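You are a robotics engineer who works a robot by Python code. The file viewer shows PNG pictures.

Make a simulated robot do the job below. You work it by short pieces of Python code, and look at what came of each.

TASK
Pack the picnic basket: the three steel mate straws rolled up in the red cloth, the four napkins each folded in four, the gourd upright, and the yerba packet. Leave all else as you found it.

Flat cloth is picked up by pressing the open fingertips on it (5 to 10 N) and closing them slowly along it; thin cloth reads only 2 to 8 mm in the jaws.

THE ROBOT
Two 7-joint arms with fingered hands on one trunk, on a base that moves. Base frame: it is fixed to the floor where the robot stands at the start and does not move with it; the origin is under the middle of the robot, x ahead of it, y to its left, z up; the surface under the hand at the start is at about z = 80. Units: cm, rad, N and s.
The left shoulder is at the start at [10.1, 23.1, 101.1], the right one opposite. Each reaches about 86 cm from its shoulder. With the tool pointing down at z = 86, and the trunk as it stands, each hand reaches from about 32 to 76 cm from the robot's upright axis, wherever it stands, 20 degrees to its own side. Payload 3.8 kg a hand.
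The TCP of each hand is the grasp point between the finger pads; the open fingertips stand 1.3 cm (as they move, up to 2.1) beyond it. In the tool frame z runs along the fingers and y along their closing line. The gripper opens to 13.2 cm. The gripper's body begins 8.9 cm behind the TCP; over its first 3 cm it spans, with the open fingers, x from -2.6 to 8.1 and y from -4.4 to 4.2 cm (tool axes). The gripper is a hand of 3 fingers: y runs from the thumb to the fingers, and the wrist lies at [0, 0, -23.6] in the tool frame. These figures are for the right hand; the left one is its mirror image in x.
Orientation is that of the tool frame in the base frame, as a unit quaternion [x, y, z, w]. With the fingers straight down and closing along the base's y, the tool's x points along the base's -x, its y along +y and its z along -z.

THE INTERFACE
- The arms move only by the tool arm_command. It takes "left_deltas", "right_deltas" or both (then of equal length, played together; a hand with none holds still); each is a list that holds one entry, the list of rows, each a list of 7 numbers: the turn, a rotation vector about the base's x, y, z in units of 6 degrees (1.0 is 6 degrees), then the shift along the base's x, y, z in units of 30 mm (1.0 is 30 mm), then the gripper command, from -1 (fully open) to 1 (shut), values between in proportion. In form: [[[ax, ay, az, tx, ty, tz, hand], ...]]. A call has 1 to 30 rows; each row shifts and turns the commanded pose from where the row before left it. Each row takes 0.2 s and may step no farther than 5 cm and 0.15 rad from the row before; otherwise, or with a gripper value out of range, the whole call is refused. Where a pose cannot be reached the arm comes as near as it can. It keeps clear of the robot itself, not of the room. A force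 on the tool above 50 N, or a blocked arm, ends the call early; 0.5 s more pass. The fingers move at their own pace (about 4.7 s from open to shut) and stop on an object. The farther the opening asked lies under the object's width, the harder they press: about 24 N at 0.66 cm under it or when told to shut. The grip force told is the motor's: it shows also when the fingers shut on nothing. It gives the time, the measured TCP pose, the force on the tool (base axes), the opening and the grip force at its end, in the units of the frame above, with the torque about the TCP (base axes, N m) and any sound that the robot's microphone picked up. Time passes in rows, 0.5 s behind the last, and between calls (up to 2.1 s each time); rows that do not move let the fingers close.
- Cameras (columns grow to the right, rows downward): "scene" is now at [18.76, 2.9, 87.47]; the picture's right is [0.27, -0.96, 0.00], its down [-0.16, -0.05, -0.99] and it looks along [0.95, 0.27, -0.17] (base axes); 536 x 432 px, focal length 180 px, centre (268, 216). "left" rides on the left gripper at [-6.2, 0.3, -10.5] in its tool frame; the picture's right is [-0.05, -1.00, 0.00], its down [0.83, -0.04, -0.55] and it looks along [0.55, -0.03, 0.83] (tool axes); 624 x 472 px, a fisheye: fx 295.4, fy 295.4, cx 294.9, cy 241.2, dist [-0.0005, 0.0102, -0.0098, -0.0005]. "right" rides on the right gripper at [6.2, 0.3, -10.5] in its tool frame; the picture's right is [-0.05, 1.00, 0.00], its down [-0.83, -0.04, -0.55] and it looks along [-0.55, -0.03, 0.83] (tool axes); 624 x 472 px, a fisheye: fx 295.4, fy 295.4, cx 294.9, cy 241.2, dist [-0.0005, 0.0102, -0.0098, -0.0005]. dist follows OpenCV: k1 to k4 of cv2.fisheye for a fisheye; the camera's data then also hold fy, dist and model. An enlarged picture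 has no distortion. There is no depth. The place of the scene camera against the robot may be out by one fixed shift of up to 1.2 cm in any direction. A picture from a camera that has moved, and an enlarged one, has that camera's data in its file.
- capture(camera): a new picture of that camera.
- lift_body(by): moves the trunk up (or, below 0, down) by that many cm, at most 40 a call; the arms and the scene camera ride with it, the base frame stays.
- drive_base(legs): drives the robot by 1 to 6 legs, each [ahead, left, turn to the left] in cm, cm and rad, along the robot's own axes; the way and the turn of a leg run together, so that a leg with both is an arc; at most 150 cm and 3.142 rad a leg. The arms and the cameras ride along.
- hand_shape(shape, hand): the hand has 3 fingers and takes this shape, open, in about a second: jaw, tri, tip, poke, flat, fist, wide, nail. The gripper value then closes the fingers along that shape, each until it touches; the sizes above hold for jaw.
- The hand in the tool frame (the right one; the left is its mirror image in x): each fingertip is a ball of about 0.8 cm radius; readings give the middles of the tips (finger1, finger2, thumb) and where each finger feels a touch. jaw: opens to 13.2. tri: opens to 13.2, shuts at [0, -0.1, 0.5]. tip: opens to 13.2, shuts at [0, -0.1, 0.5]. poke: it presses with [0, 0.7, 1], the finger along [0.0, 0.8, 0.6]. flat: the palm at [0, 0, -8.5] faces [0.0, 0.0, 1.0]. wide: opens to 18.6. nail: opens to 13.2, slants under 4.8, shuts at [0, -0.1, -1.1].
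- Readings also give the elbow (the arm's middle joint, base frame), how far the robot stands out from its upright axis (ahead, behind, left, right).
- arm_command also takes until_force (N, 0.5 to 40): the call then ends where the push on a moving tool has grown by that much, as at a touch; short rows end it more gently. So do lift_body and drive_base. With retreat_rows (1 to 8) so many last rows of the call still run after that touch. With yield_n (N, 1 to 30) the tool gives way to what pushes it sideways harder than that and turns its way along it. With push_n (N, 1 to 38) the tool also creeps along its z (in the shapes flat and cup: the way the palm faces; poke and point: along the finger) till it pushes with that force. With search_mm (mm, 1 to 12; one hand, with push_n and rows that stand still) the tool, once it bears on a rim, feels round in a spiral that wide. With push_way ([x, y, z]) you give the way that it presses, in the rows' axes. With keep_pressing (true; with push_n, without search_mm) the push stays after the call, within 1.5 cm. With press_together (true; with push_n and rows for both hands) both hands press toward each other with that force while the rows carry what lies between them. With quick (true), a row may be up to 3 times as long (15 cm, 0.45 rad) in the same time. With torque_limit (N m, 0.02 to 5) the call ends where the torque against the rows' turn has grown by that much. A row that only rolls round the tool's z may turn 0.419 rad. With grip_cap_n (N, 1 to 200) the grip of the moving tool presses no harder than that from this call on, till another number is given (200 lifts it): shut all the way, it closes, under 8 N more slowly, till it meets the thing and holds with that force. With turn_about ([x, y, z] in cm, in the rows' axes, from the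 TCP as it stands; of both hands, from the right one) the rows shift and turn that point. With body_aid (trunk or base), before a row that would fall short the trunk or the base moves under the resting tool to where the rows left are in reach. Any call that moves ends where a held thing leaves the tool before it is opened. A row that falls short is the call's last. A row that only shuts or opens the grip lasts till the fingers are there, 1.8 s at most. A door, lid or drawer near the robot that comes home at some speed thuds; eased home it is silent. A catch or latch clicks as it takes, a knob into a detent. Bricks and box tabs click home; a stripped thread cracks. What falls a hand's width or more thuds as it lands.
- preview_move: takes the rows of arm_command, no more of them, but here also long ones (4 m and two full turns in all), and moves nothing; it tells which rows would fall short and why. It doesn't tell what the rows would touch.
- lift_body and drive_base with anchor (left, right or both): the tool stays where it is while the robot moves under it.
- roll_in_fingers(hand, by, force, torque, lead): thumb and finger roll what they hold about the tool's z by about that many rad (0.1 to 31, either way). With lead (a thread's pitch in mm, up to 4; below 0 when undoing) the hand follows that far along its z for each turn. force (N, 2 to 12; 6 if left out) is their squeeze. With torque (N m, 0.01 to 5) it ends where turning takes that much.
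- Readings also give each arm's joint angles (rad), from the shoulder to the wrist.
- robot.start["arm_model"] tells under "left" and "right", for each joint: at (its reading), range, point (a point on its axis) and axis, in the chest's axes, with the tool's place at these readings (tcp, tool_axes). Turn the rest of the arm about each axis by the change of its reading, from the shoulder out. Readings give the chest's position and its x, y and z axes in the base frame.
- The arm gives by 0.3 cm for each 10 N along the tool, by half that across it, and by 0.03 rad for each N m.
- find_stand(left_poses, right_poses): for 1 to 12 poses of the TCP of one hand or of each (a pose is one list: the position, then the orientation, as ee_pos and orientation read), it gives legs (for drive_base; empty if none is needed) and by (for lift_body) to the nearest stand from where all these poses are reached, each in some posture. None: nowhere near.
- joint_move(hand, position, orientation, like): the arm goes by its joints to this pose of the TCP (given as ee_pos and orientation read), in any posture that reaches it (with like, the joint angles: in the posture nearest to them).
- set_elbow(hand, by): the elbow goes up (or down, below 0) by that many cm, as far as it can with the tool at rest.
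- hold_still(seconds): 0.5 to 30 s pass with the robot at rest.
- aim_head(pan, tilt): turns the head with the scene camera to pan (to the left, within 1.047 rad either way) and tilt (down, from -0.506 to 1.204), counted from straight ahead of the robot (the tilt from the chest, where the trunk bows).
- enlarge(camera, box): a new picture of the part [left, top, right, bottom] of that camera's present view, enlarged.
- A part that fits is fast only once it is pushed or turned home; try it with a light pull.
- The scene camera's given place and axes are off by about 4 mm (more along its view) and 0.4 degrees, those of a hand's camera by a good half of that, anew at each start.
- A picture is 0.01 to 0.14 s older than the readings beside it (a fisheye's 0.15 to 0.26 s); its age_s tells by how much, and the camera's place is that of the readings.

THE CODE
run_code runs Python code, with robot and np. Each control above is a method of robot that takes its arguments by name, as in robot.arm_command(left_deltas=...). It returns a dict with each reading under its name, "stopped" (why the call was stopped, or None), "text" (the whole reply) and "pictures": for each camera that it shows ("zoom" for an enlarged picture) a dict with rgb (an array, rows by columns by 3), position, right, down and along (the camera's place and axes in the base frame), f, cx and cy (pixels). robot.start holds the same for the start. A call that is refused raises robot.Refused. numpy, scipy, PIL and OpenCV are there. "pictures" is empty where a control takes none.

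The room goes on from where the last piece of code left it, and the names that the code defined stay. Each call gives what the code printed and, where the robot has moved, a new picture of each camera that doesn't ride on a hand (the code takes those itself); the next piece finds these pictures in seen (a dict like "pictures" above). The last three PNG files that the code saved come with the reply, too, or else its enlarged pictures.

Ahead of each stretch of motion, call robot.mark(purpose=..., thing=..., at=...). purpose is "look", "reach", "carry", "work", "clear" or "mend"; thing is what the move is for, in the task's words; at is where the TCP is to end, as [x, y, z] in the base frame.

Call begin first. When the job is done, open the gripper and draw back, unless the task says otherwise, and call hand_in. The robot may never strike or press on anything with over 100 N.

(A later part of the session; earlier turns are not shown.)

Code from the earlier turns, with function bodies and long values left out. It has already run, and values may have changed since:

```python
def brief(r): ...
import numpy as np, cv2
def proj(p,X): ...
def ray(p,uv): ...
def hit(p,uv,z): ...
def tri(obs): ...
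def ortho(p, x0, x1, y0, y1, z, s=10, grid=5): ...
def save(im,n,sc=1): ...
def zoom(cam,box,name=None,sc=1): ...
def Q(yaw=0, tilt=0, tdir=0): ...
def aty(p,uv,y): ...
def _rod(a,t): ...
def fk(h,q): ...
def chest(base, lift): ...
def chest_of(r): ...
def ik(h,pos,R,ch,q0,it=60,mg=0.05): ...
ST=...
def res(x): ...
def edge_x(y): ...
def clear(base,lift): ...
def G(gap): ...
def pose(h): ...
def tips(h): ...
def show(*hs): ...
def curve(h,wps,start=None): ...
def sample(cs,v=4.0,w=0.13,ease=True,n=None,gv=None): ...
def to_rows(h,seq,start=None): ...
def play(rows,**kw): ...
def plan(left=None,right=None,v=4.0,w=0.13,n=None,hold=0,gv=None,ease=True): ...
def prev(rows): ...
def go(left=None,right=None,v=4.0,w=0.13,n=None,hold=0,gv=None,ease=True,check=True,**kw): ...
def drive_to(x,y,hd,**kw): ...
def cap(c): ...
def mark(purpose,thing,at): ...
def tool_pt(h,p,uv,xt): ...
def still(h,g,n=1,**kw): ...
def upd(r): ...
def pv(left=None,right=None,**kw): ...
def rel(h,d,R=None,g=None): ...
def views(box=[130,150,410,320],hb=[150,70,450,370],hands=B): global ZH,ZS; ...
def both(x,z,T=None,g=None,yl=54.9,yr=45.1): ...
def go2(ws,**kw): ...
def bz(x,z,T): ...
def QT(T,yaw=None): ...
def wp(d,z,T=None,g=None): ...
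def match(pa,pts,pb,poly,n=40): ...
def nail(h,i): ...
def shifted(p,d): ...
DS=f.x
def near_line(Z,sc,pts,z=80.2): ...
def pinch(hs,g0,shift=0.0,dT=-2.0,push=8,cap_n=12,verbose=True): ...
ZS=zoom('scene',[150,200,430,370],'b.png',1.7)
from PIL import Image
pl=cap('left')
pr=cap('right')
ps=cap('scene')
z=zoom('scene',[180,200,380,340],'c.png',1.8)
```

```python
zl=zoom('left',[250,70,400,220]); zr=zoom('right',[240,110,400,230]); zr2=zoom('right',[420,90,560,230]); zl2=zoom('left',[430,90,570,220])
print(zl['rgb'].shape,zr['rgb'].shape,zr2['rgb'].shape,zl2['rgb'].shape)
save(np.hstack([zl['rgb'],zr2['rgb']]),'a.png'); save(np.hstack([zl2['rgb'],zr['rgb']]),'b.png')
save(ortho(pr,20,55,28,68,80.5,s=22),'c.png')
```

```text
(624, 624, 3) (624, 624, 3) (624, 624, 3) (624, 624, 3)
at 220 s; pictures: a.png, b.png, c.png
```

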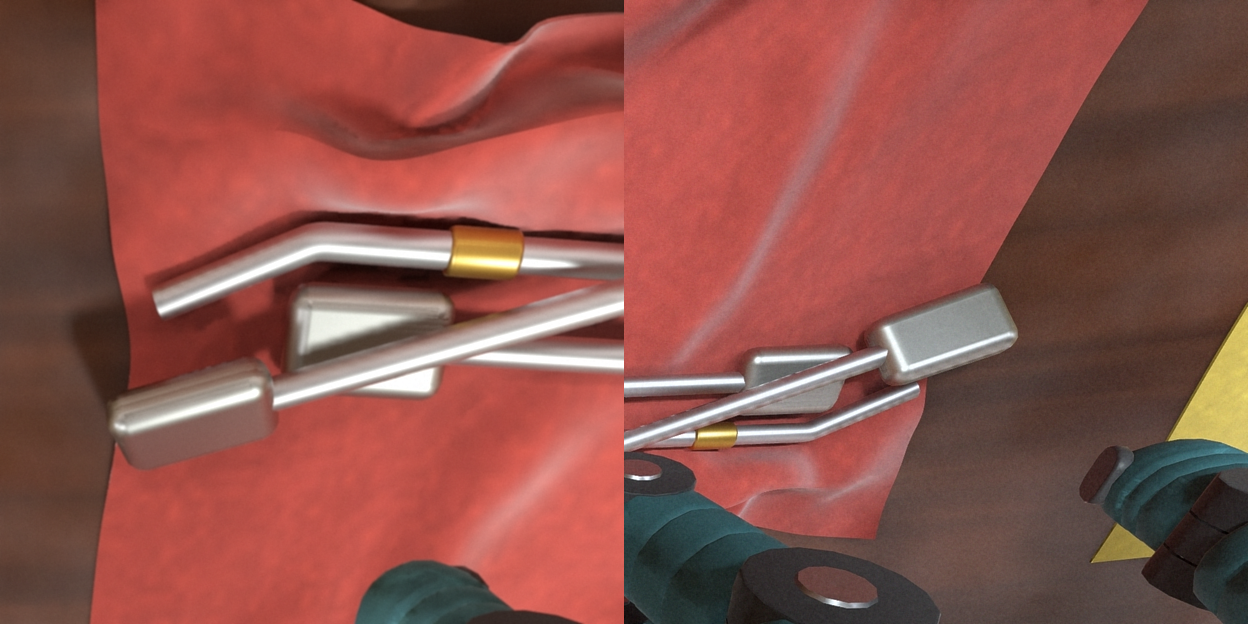

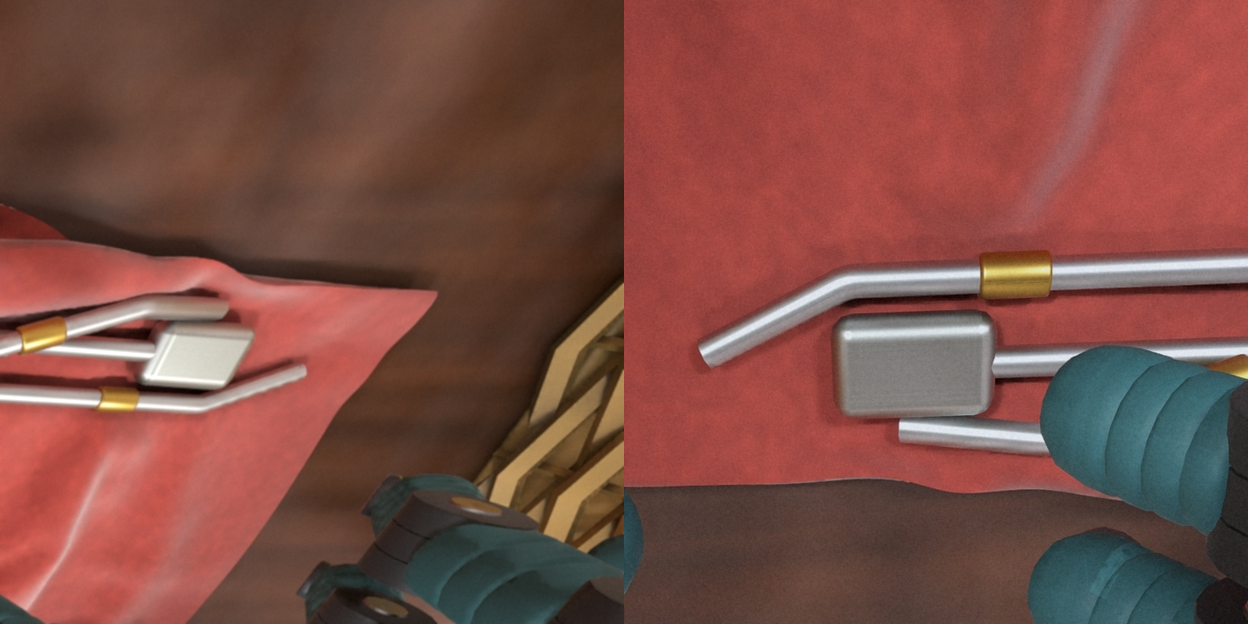

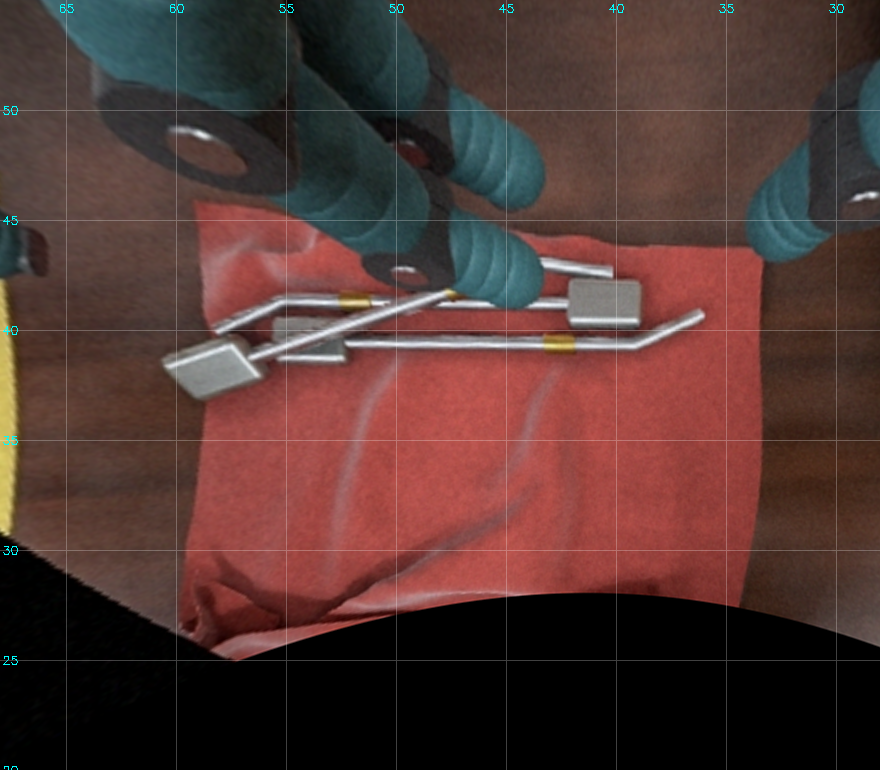

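```python
zs=zoom('scene',[190,270,400,360]); 
zl3=zoom('left',[250,220,480,330]); zr3=zoom('right',[200,0,570,90])
save(zs['rgb'],'a.png',2); save(np.hstack([zl3['rgb'],zr3['rgb']]),'b.png')
for k in (zs,zl3,zr3): print({a:k[a] for a in k if a!='rgb'})
import types
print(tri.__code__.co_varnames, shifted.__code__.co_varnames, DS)
```

```text
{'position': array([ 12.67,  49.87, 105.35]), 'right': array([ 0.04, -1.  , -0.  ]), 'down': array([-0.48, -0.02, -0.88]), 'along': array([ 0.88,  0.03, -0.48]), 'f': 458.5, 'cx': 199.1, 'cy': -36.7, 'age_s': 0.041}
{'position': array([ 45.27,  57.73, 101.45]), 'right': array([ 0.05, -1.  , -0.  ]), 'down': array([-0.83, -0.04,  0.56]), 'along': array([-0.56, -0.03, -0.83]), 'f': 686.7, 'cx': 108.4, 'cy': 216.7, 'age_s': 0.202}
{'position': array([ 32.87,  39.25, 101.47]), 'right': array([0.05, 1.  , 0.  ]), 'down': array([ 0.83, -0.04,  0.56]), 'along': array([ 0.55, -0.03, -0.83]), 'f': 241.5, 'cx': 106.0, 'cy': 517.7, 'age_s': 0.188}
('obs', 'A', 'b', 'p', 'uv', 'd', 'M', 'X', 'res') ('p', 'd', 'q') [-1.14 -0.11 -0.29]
at 220 s; pictures: a.png, b.png
```

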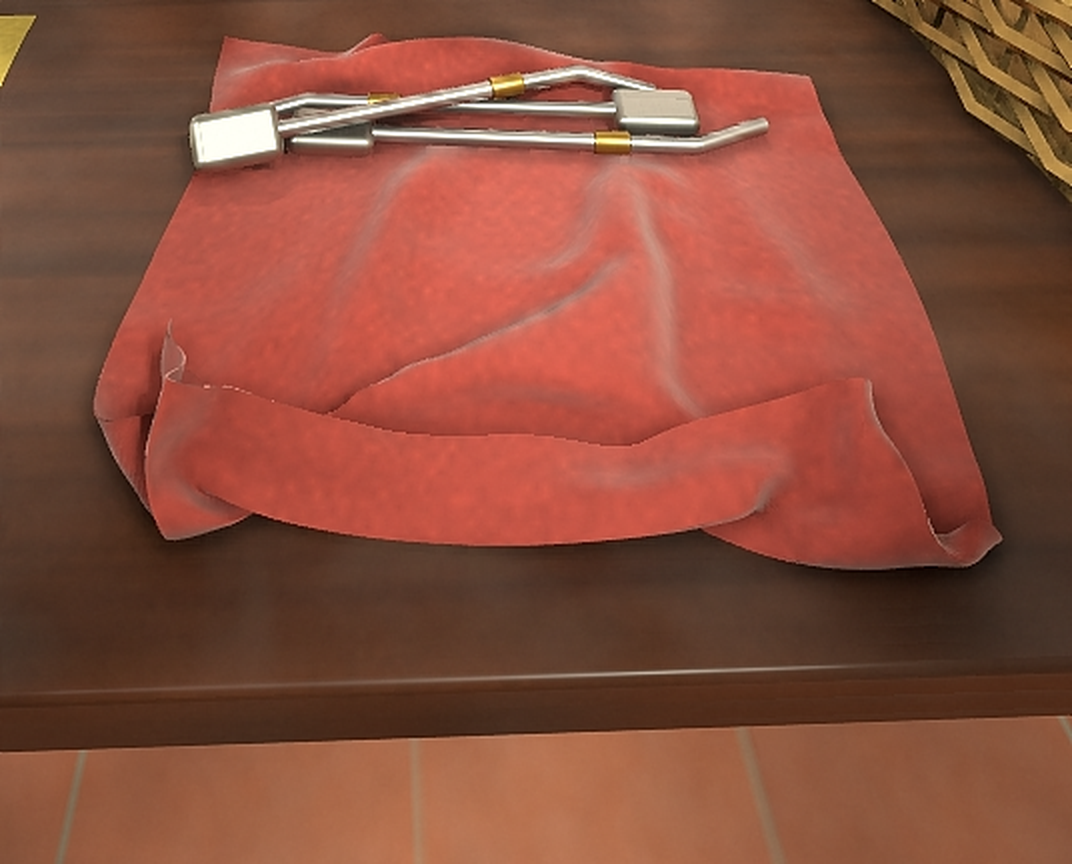

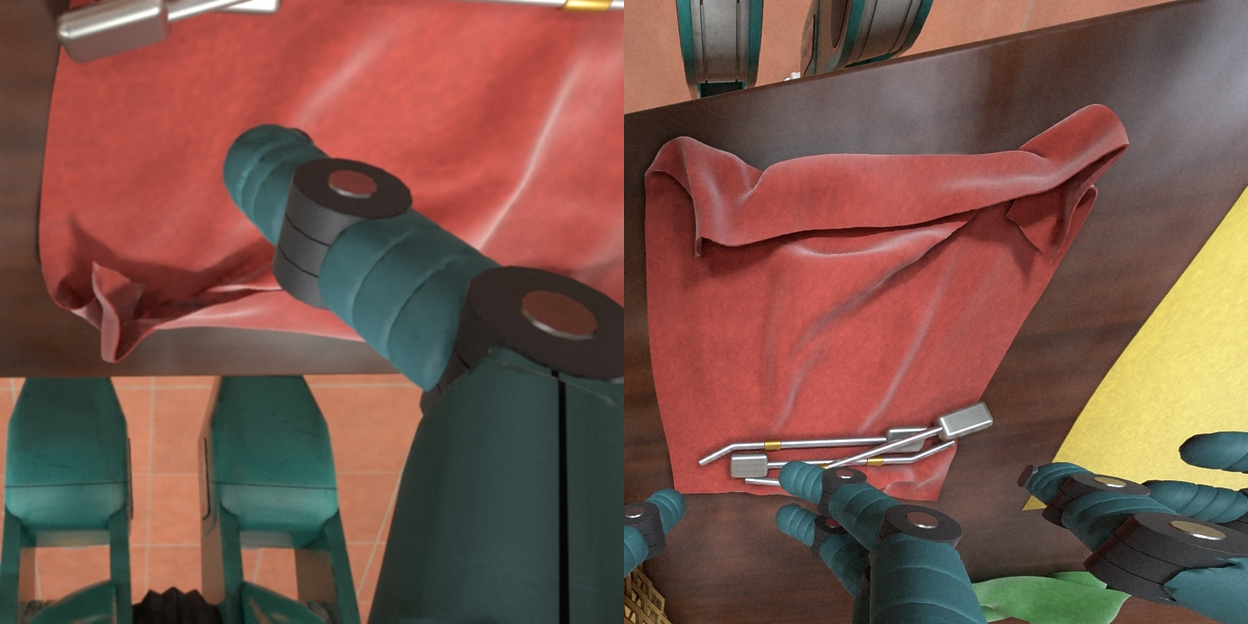

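```python
mark('work','mate straws',[39.05,57.1,81.45])
r=go(left=[((39.05,62.2,85),Q(63),G(0.6)),((39.05,61.5,81.45),Q(63),G(0.6))],
     right=[((39.5,39.5,89),Q(60),G(6)),((39.5,40,86.5),Q(90),G(7))],v=3.5)
show('left')
r=go(left=[((39.05,57.1,81.45),Q(63),G(0.6))],v=0.7,until_force=4)
show('left','right')
views([180,200,380,340],[130,60,470,380])
```

```text
t 223.0 stopped: None base [-8.1, 49.13, 0.04] chest [-9.37, 49.05, 117.72]
  left [39.1  61.55 81.38] z [ 0.  0. -1.] y [-0.89  0.46 -0.  ] F [-0.3, 0.6, 0.3] gap 0.68 gf 0.0 jaw q [ 1.46  0.73 -1.48  1.55 -1.7   1.27  0.62]
    tips [[38.68, 63.12, 80.79], [37.58, 61.04, 80.86], [40.13, 60.97, 81.02]] {}
  > left joints allow a turn about the tool's z of: [3.491, -2.443]
  > right joints allow a turn about the tool's z of: [4.887, -1.047]
t 225.3 stopped: None base [-8.1, 49.13, 0.04] chest [-9.37, 49.03, 117.72]
  left [39.03 57.11 81.44] z [ 0.  0. -1.] y [-0.89  0.45 -0.  ] F [-0.3, 0.4, 0.0] gap 0.68 gf 0.0 jaw q [ 1.48  0.62 -1.47  1.49 -1.7   1.29  0.68]
    tips [[38.59, 58.68, 80.85], [37.51, 56.59, 80.92], [40.07, 56.54, 81.08]] {}
  right [39.45 39.98 86.53] z [ 0. -0. -1.] y [-1.    0.01 -0.  ] F [0.3, 0.0, 0.2] gap 6.85 gf 0.1 jaw q [ 1.5   0.79 -1.4   1.64  1.49 -1.37 -1.94]
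    tips [[35.23, 38.8, 86.03], [35.15, 41.25, 85.98], [43.86, 40.0, 86.16]] {}
  > left joints allow a turn about the tool's z of: [3.665, -2.269]
at 225 s; pictures: scene, a.png, b.png
```

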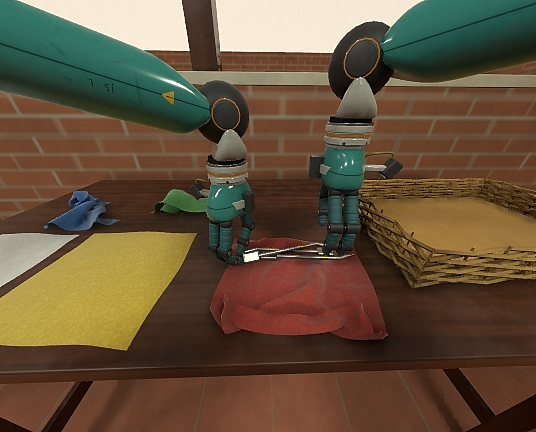

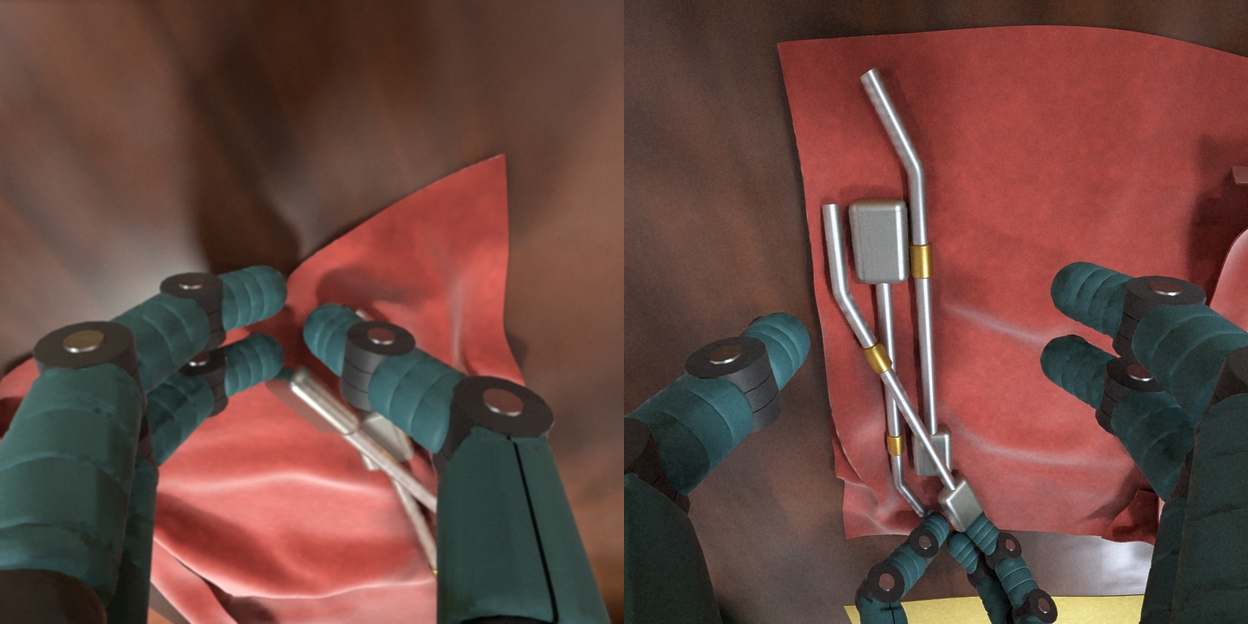

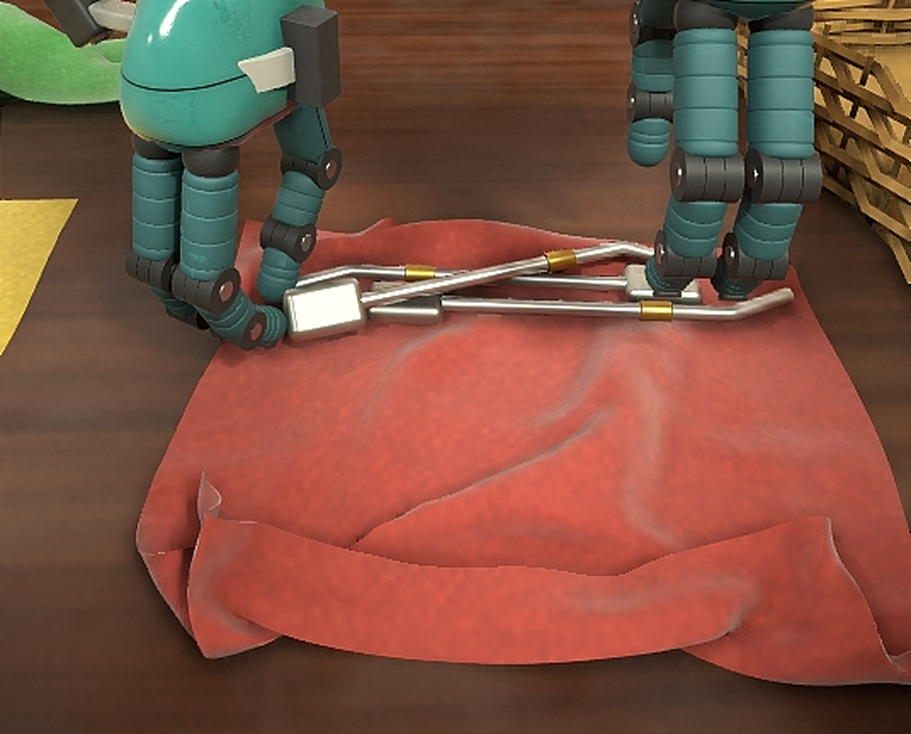

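```python
pr=cap('right'); pl=cap('left')
a=ortho(pr,28,50,28,64,80.3,s=22); b=ortho(pl,28,50,28,64,80.3,s=22)
save(np.vstack([np.array(a),np.array(b)]),'a.png')
```

```text
at 225 s; pictures: a.png
```

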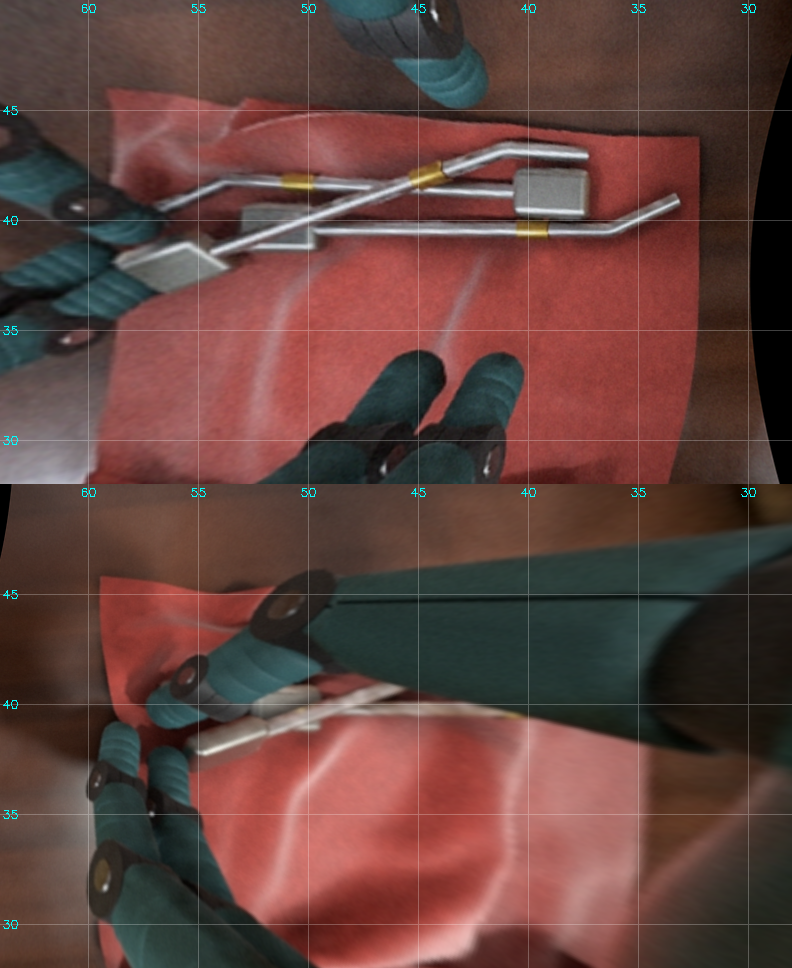

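```python
print(tri([(ZH['left'],(352,432)),(ZH['right'],(326,487))]))
print(tri([(ZH['left'],(293,380)),(ZH['right'],(346,522))]))
zs=shifted(ZS,DS)
print('neck',tri([(ZH['left'],(352,432)),(zs,(365/1.7,302/1.7)),(ZH['right'],(326,487))]))
print('s1 tip',tri([(zs,(793/1.7,294/1.7)),(ZH['right'],(245,72))]))
print('s2 tip',hit(ZH['right'],(206,206),80.3),'s2 band',tri([(zs,(560/1.7,262/1.7)),(ZH['right'],(253,358))]))
print('s1 band',tri([(zs,(655/1.7,311/1.7)),(ZH['right'],(297,261))]))
z=zoom('right',[20,0,330,200],'a.png'); z2=zoom('scene',[340,170,460,300],'b.png',1.5)
```

```text
(array([38.93, 52.83, 81.4 ]), array([0.25, 0.25]))
(array([37.9 , 55.83, 81.56]), array([0.37, 0.37]))
neck (array([38.86, 52.6 , 81.28]), array([0.29, 0.26, 0.33]))
s1 tip (array([40.86, 33.21, 80.44]), array([0.02, 0.02]))
s2 tip [42.96 37.37 80.3 ] s2 band (array([41.72, 43.74, 81.38]), array([0.12, 0.12]))
s1 band (array([39.52, 39.72, 80.43]), array([0.03, 0.03]))
at 225 s; pictures: a.png, b.png
```

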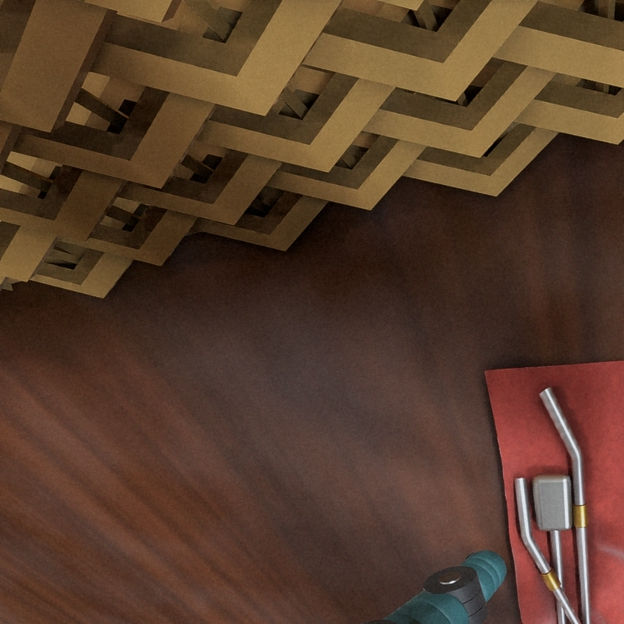

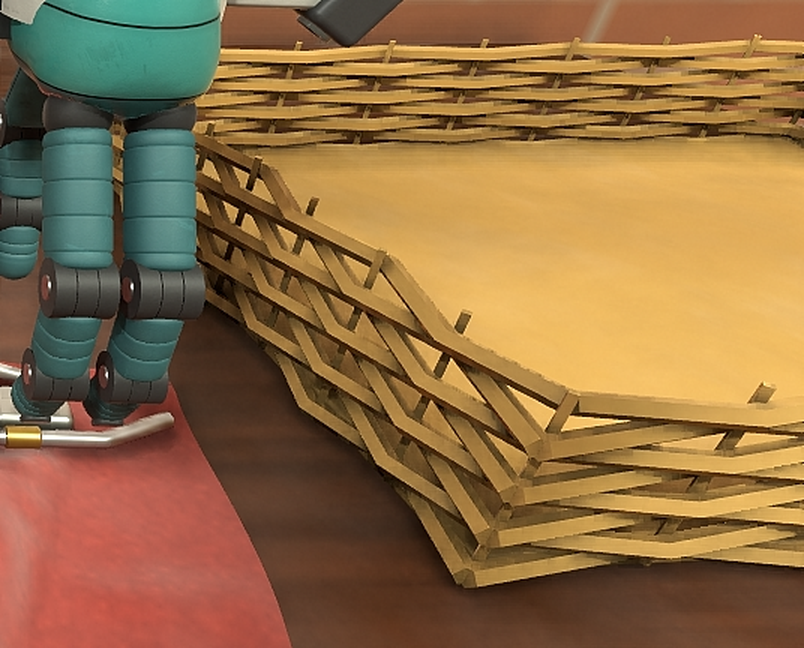

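```python
zz=shifted(z2,DS)
for uv in [(572,395),(383,252),(262,160)]:
    print([np.round(hit(zz,(uv[0]/1.5,uv[1]/1.5),zv),1) for zv in (87.5,88.5)])
for uv in [(466,586),(378,462),(300,408)]:
    print('foot',np.round(hit(zz,(uv[0]/1.5,uv[1]/1.5),80.2),1))
for uv in [(497,196),(288,250),(103,297)]: print('foot r',np.round(hit(z,uv,80.4),1))
print(z['position'])
```

```text
[array([34. , 25.5, 87.5]), array([32.7, 26.8, 88.5])]
[array([42.7, 26.1, 87.5]), array([40.9, 27.5, 88.5])]
[array([51.3, 26.8, 87.5]), array([49.1, 28.1, 88.5])]
foot [33.  26.5 80.2]
foot [38.9 26.  80.2]
foot [42.  27.5 80.2]
foot r [41.9 27.1 80.4]
foot r [50.7 28.  80.4]
foot r [59.6 28.8 80.4]
[39.03 33.82 96.98]
at 225 s; pictures: none, as the robot has not moved
```

```python
mark('reach','mate straws',[38.35,54.25,81.9])
Rr=QT(-8,90)
off=Rr.apply([0,-2.4,0.4]); Pr=np.array([41.15,32.0,80.95])-off; print(Pr)
r=go(left=[((39.0,57.6,84.3),Q(75),G(1.5)),((38.35,54.25,84.3),Q(108),G(3.2)),((38.35,54.25,81.9),Q(108),G(3.2))],
     right=[((39.2,35,85.5),QT(-4,90),G(5)),(Pr+[0,0,2.5],Rr,G(3)),(Pr,Rr,G(3))],v=2.0,hold=1)
show('left','right')
views([180,200,380,340],[130,60,470,380])
```

```text
[38.83 32.   81.68]
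t 227.8 stopped: None base [-8.1, 49.13, 0.04] chest [-9.39, 49.04, 117.74]
  left [38.35 54.23 81.91] z [-0. -0. -1.] y [-0.95 -0.31  0.  ] F [-0.2, 0.4, -0.4] gap 3.19 gf 0.1 jaw q [ 1.5   0.56 -1.46  1.47 -1.7   1.31  1.5 ]
    tips [[35.81, 54.67, 81.37], [36.48, 52.35, 81.35], [40.71, 55.02, 81.43]] {}
  right [38.84 31.98 81.69] z [-0.14  0.   -0.99] y [-0.99 -0.    0.14] F [0.2, -0.1, 0.3] gap 2.94 gf 0.1 jaw q [ 1.38  0.9  -1.42  1.53  1.58 -1.35 -2.2 ]
    tips [[36.51, 30.77, 81.37], [36.49, 33.14, 81.48], [41.17, 31.97, 80.92]] {}
  > left joints allow a turn about the tool's z of: [4.363, -1.571]
  > right joints allow a turn about the tool's z of: [5.236, -0.698]
at 228 s; pictures: scene, a.png, b.png
```

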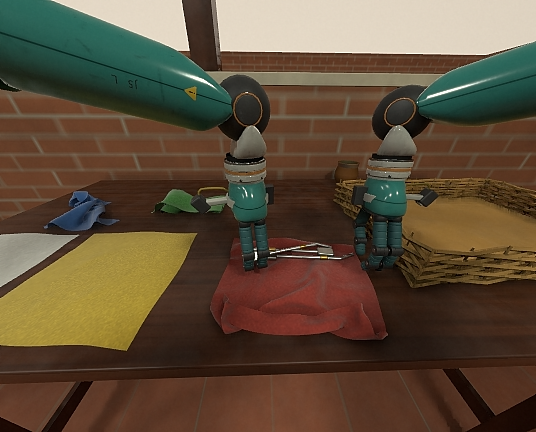

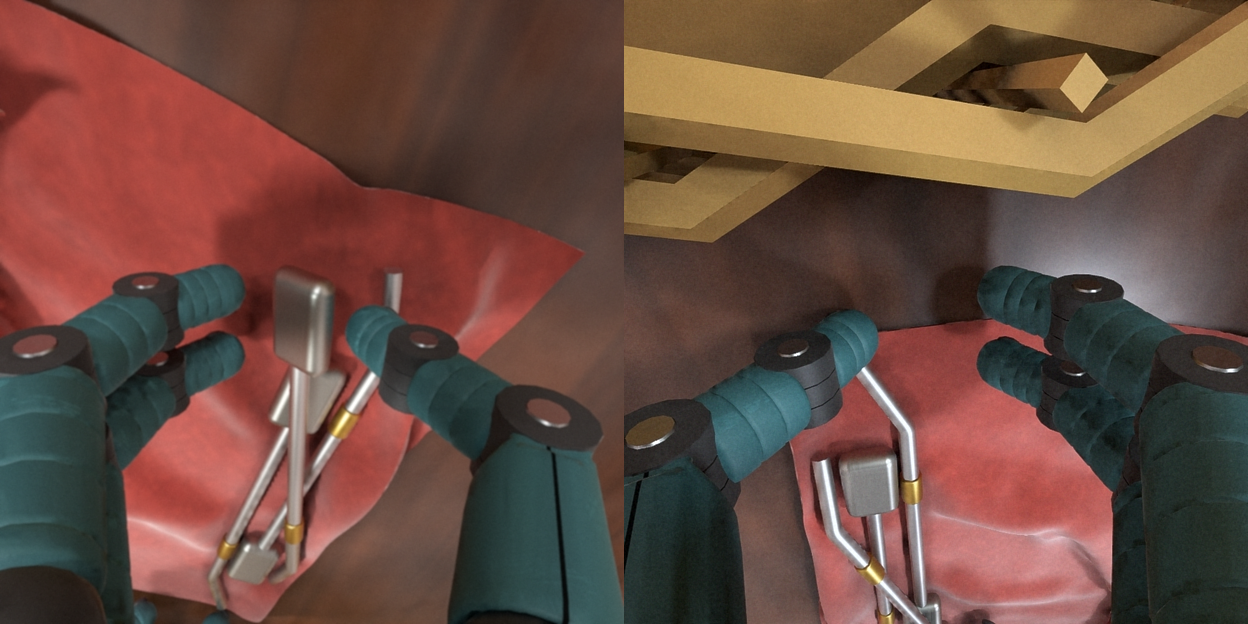

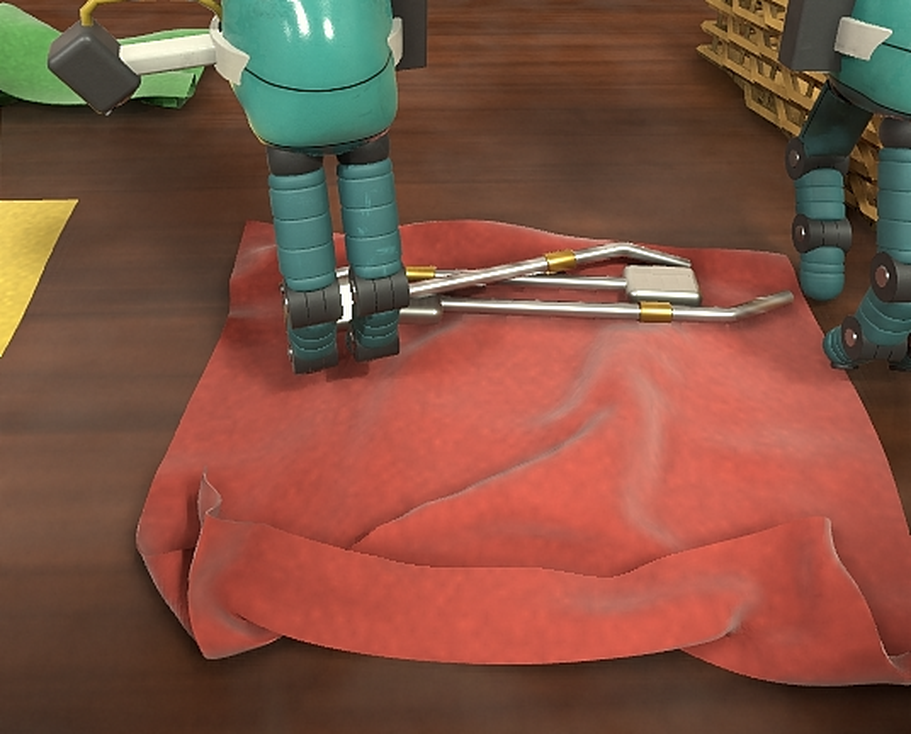

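```python
mark('carry','mate straws',[37.6,53.9,83.6])
r=go(left=[((38.55,54.2,81.85),Q(108),G(1.8))],n=2,grip_cap_n=8)
r=still('left',1,2)
show('left')
if ST['left_finger_gap']>0.5:
    r=go(left=[((38.5,54.1,83.8),Q(106),1),((37.7,53.8,83.8),Q(91),1)],v=1.0,w=0.08)
show('left')
views([180,200,380,340],[130,60,470,380])
```

```text
t 230.1 stopped: None base [-8.1, 49.13, 0.04] chest [-9.38, 49.04, 117.73]
  left [38.56 54.18 81.83] z [-0.   -0.01 -1.  ] y [-0.95 -0.31  0.  ] F [-0.5, 0.4, 0.2] gap 0.53 gf 8.0 jaw q [ 1.5   0.56 -1.46  1.46 -1.7   1.31  1.5 ]
    tips [[37.2, 54.94, 81.24], [37.94, 52.68, 81.22], [39.7, 54.56, 81.38]] {'left_touch': [[-1.09, 0.45, 0.63], [1.22, 0.53, 0.56], [-0.03, -0.51, 0.47]]}
  > left joints allow a turn about the tool's z of: [4.363, -1.571]
t 231.8 stopped: None base [-8.1, 49.13, 0.04] chest [-9.38, 49.04, 117.73]
  left [37.68 53.85 83.81] z [ 0.01  0.   -1.  ] y [-1.   -0.02 -0.01] F [0.1, 0.2, -0.3] gap 0.53 gf 7.6 jaw q [ 1.53  0.57 -1.46  1.52 -1.68  1.34  1.25]
    tips [[36.61, 54.98, 83.22], [36.65, 52.6, 83.18], [38.88, 53.88, 83.37]] {'left_touch': [[-1.13, 0.35, 0.63], [1.23, 0.56, 0.68], [0.02, -0.54, 0.37]]}
  > left joints allow a turn about the tool's z of: [4.189, -1.745]
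at 232 s; pictures: scene, a.png, b.png
```

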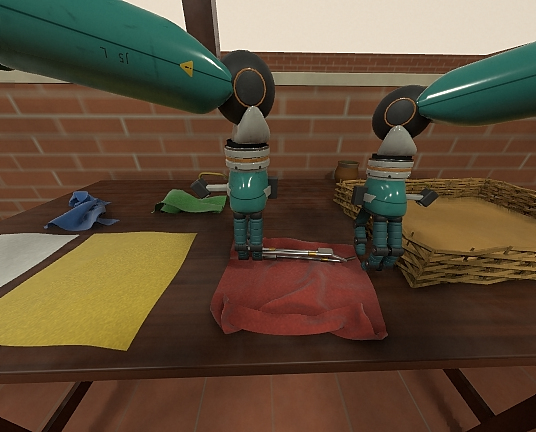

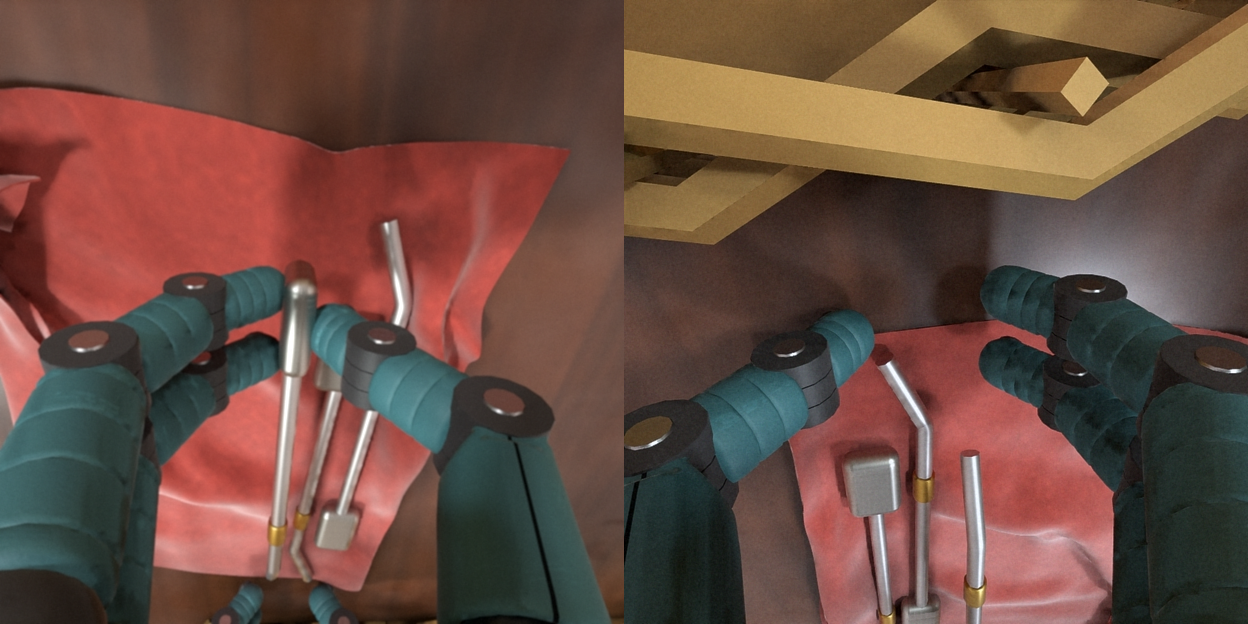

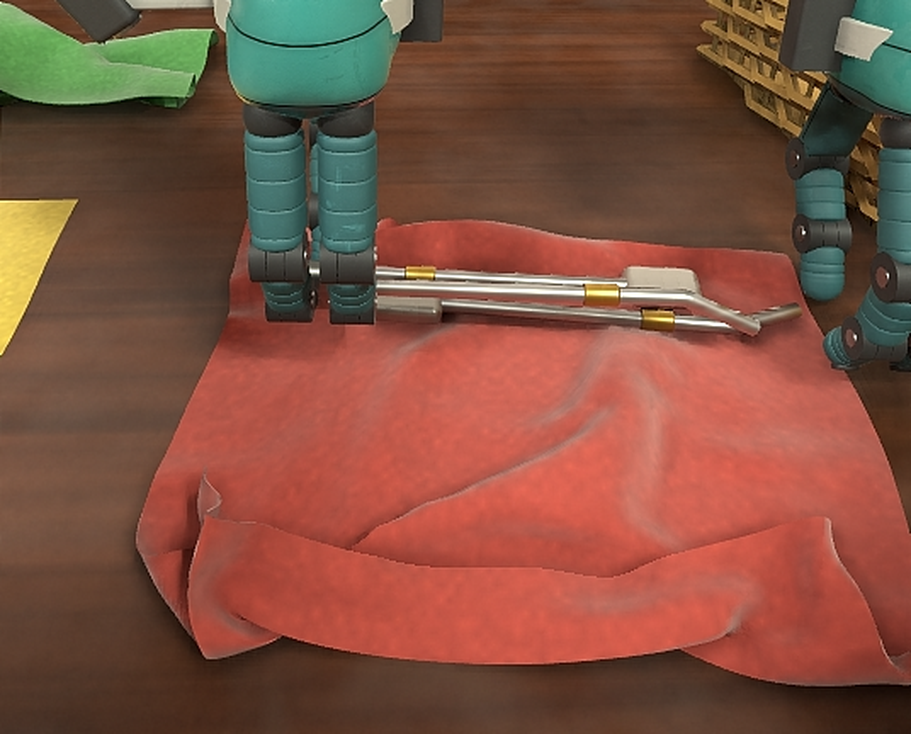

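```python
zs=shifted(ZS,DS)
X,res=tri([(zs,(799/1.7,309/1.7)),(ZH['right'],(258,355))]); print(X,res)
tx=X[0]+0.2
P=pose('right')[0]; th=np.array(tips('right'))[2]; d=np.array([tx-th[0],0,-0.03]); print(th,d)
mark('work','mate straws',list(P+d+[0,3.2,0]))
r=go(right=[(P+d+[0,0.1,0],None,G(3)),(P+d+[0,3.2,0],None,G(3))],v=0.6,until_force=4)
show('right')
pr=cap('right'); pl=cap('left')
a=ortho(pr,28,50,28,64,80.3,s=22); b=ortho(pl,28,50,28,64,80.3,s=22)
save(np.vstack([np.array(a),np.array(b)]),'c.png')
views([180,200,380,340],[130,60,470,380])
```

```text
[40.11 33.23 80.28] [0.03 0.03]
[41.17 31.96 80.91] [-0.86  0.   -0.03]
t 234.1 stopped: None base [-8.1, 49.13, 0.04] chest [-9.38, 49.03, 117.73]
  right [37.95 35.22 81.67] z [-0.14 -0.   -0.99] y [-0.99 -0.    0.14] F [0.1, 0.0, 0.2] gap 2.98 gf 0.1 jaw q [ 1.41  0.84 -1.44  1.55  1.58 -1.35 -2.12]
    tips [[35.62, 34.04, 81.55], [35.61, 36.39, 81.45], [40.29, 35.2, 80.9]] {}
  > right joints allow a turn about the tool's z of: [5.061, -0.873]
at 234 s; pictures: scene, c.png, a.png, b.png
```

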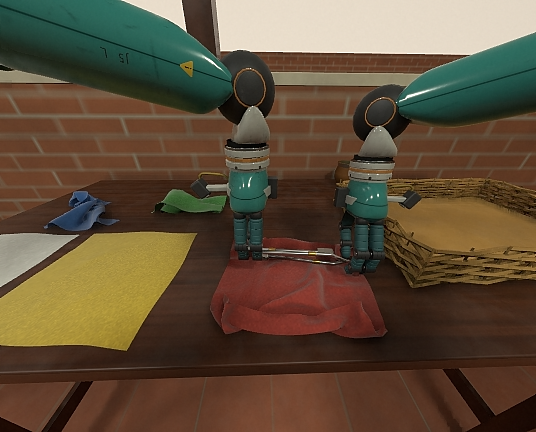

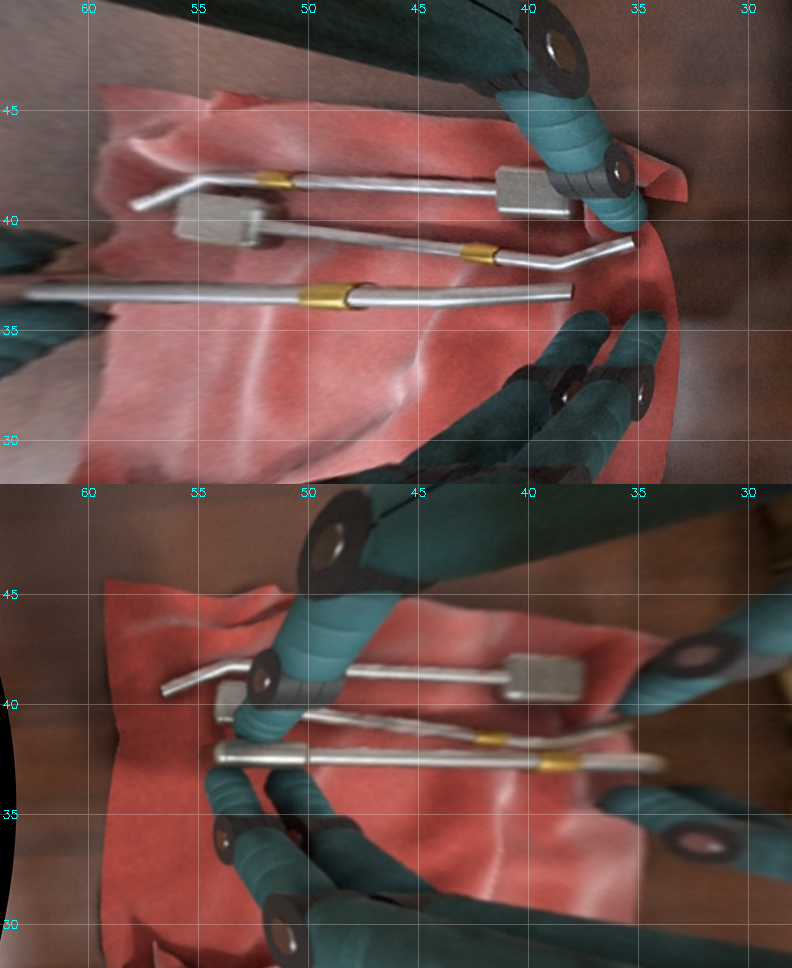

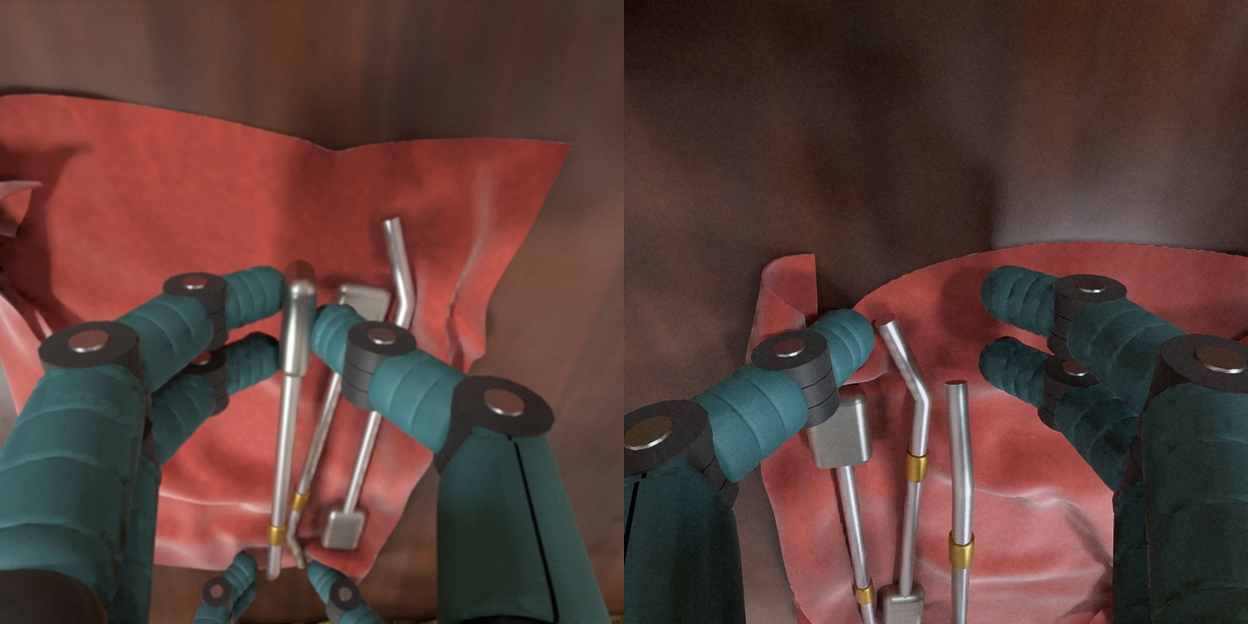

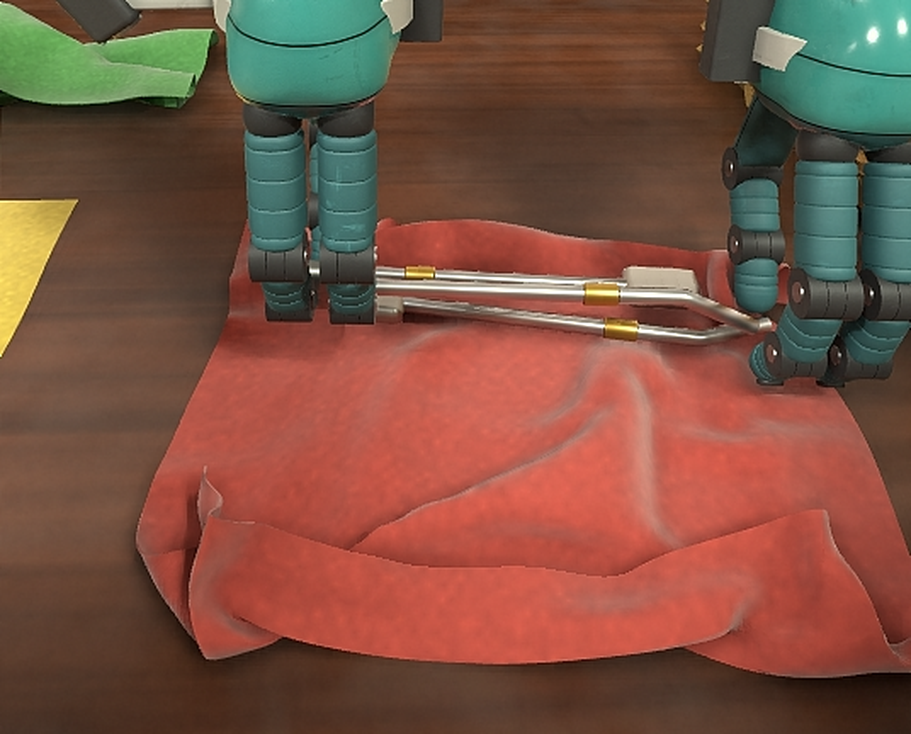

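```python
mark('carry','mate straws',[37.7,53.8,82.2])
r=go(left=[((37.7,53.8,82.2),Q(92),1)],right=[((37.9,33.0,81.9),None,G(3))],v=0.8)
r=still('left',G(2.6),2)
mark('reach','red cloth',[44,56.5,85])
r=go(left=[((37.9,54.2,85),Q(88),G(3.0)),((44.3,56.5,85.5),Q(0),G(3.6))],right=[((38.2,33.2,85.5),Q(88),G(3.2)),((42,36,86.5),Q(0),G(3.6))],v=3)
show('left','right')
pr=cap('right'); pl=cap('left')
a=ortho(pr,28,50,28,64,80.3,s=22); b=ortho(pl,28,50,28,64,80.3,s=22)
save(np.vstack([np.array(a),np.array(b)]),'c.png')
views([180,200,380,340],[130,60,470,380])
```

```text
t 239.8 stopped: None base [-8.1, 49.12, 0.04] chest [-9.38, 49.03, 117.74]
  left [44.27 56.52 85.46] z [-0.01 -0.01 -1.  ] y [-0.    1.   -0.01] F [-0.4, 0.2, 0.2] gap 3.56 gf 0.1 jaw q [ 1.56  0.55 -1.43  1.24 -1.58  1.36 -0.6 ]
    tips [[45.46, 59.2, 84.9], [43.11, 59.1, 84.89], [44.35, 53.81, 85.03]] {}
  right [41.97 36.01 86.42] z [-0.  0. -1.] y [0. 1. 0.] F [0.5, 0.1, 0.2] gap 3.47 gf 0.1 jaw q [ 1.46  0.85 -1.36  1.56  1.5  -1.38 -0.51]
    tips [[40.74, 38.59, 85.78], [43.17, 38.55, 85.91], [41.96, 33.27, 86.0]] {}
  > left joints allow a turn about the tool's z of: [2.269, -3.491]
  > right joints allow a turn about the tool's z of: [3.491, -2.443]
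at 240 s; pictures: scene, c.png, a.png, b.png
```

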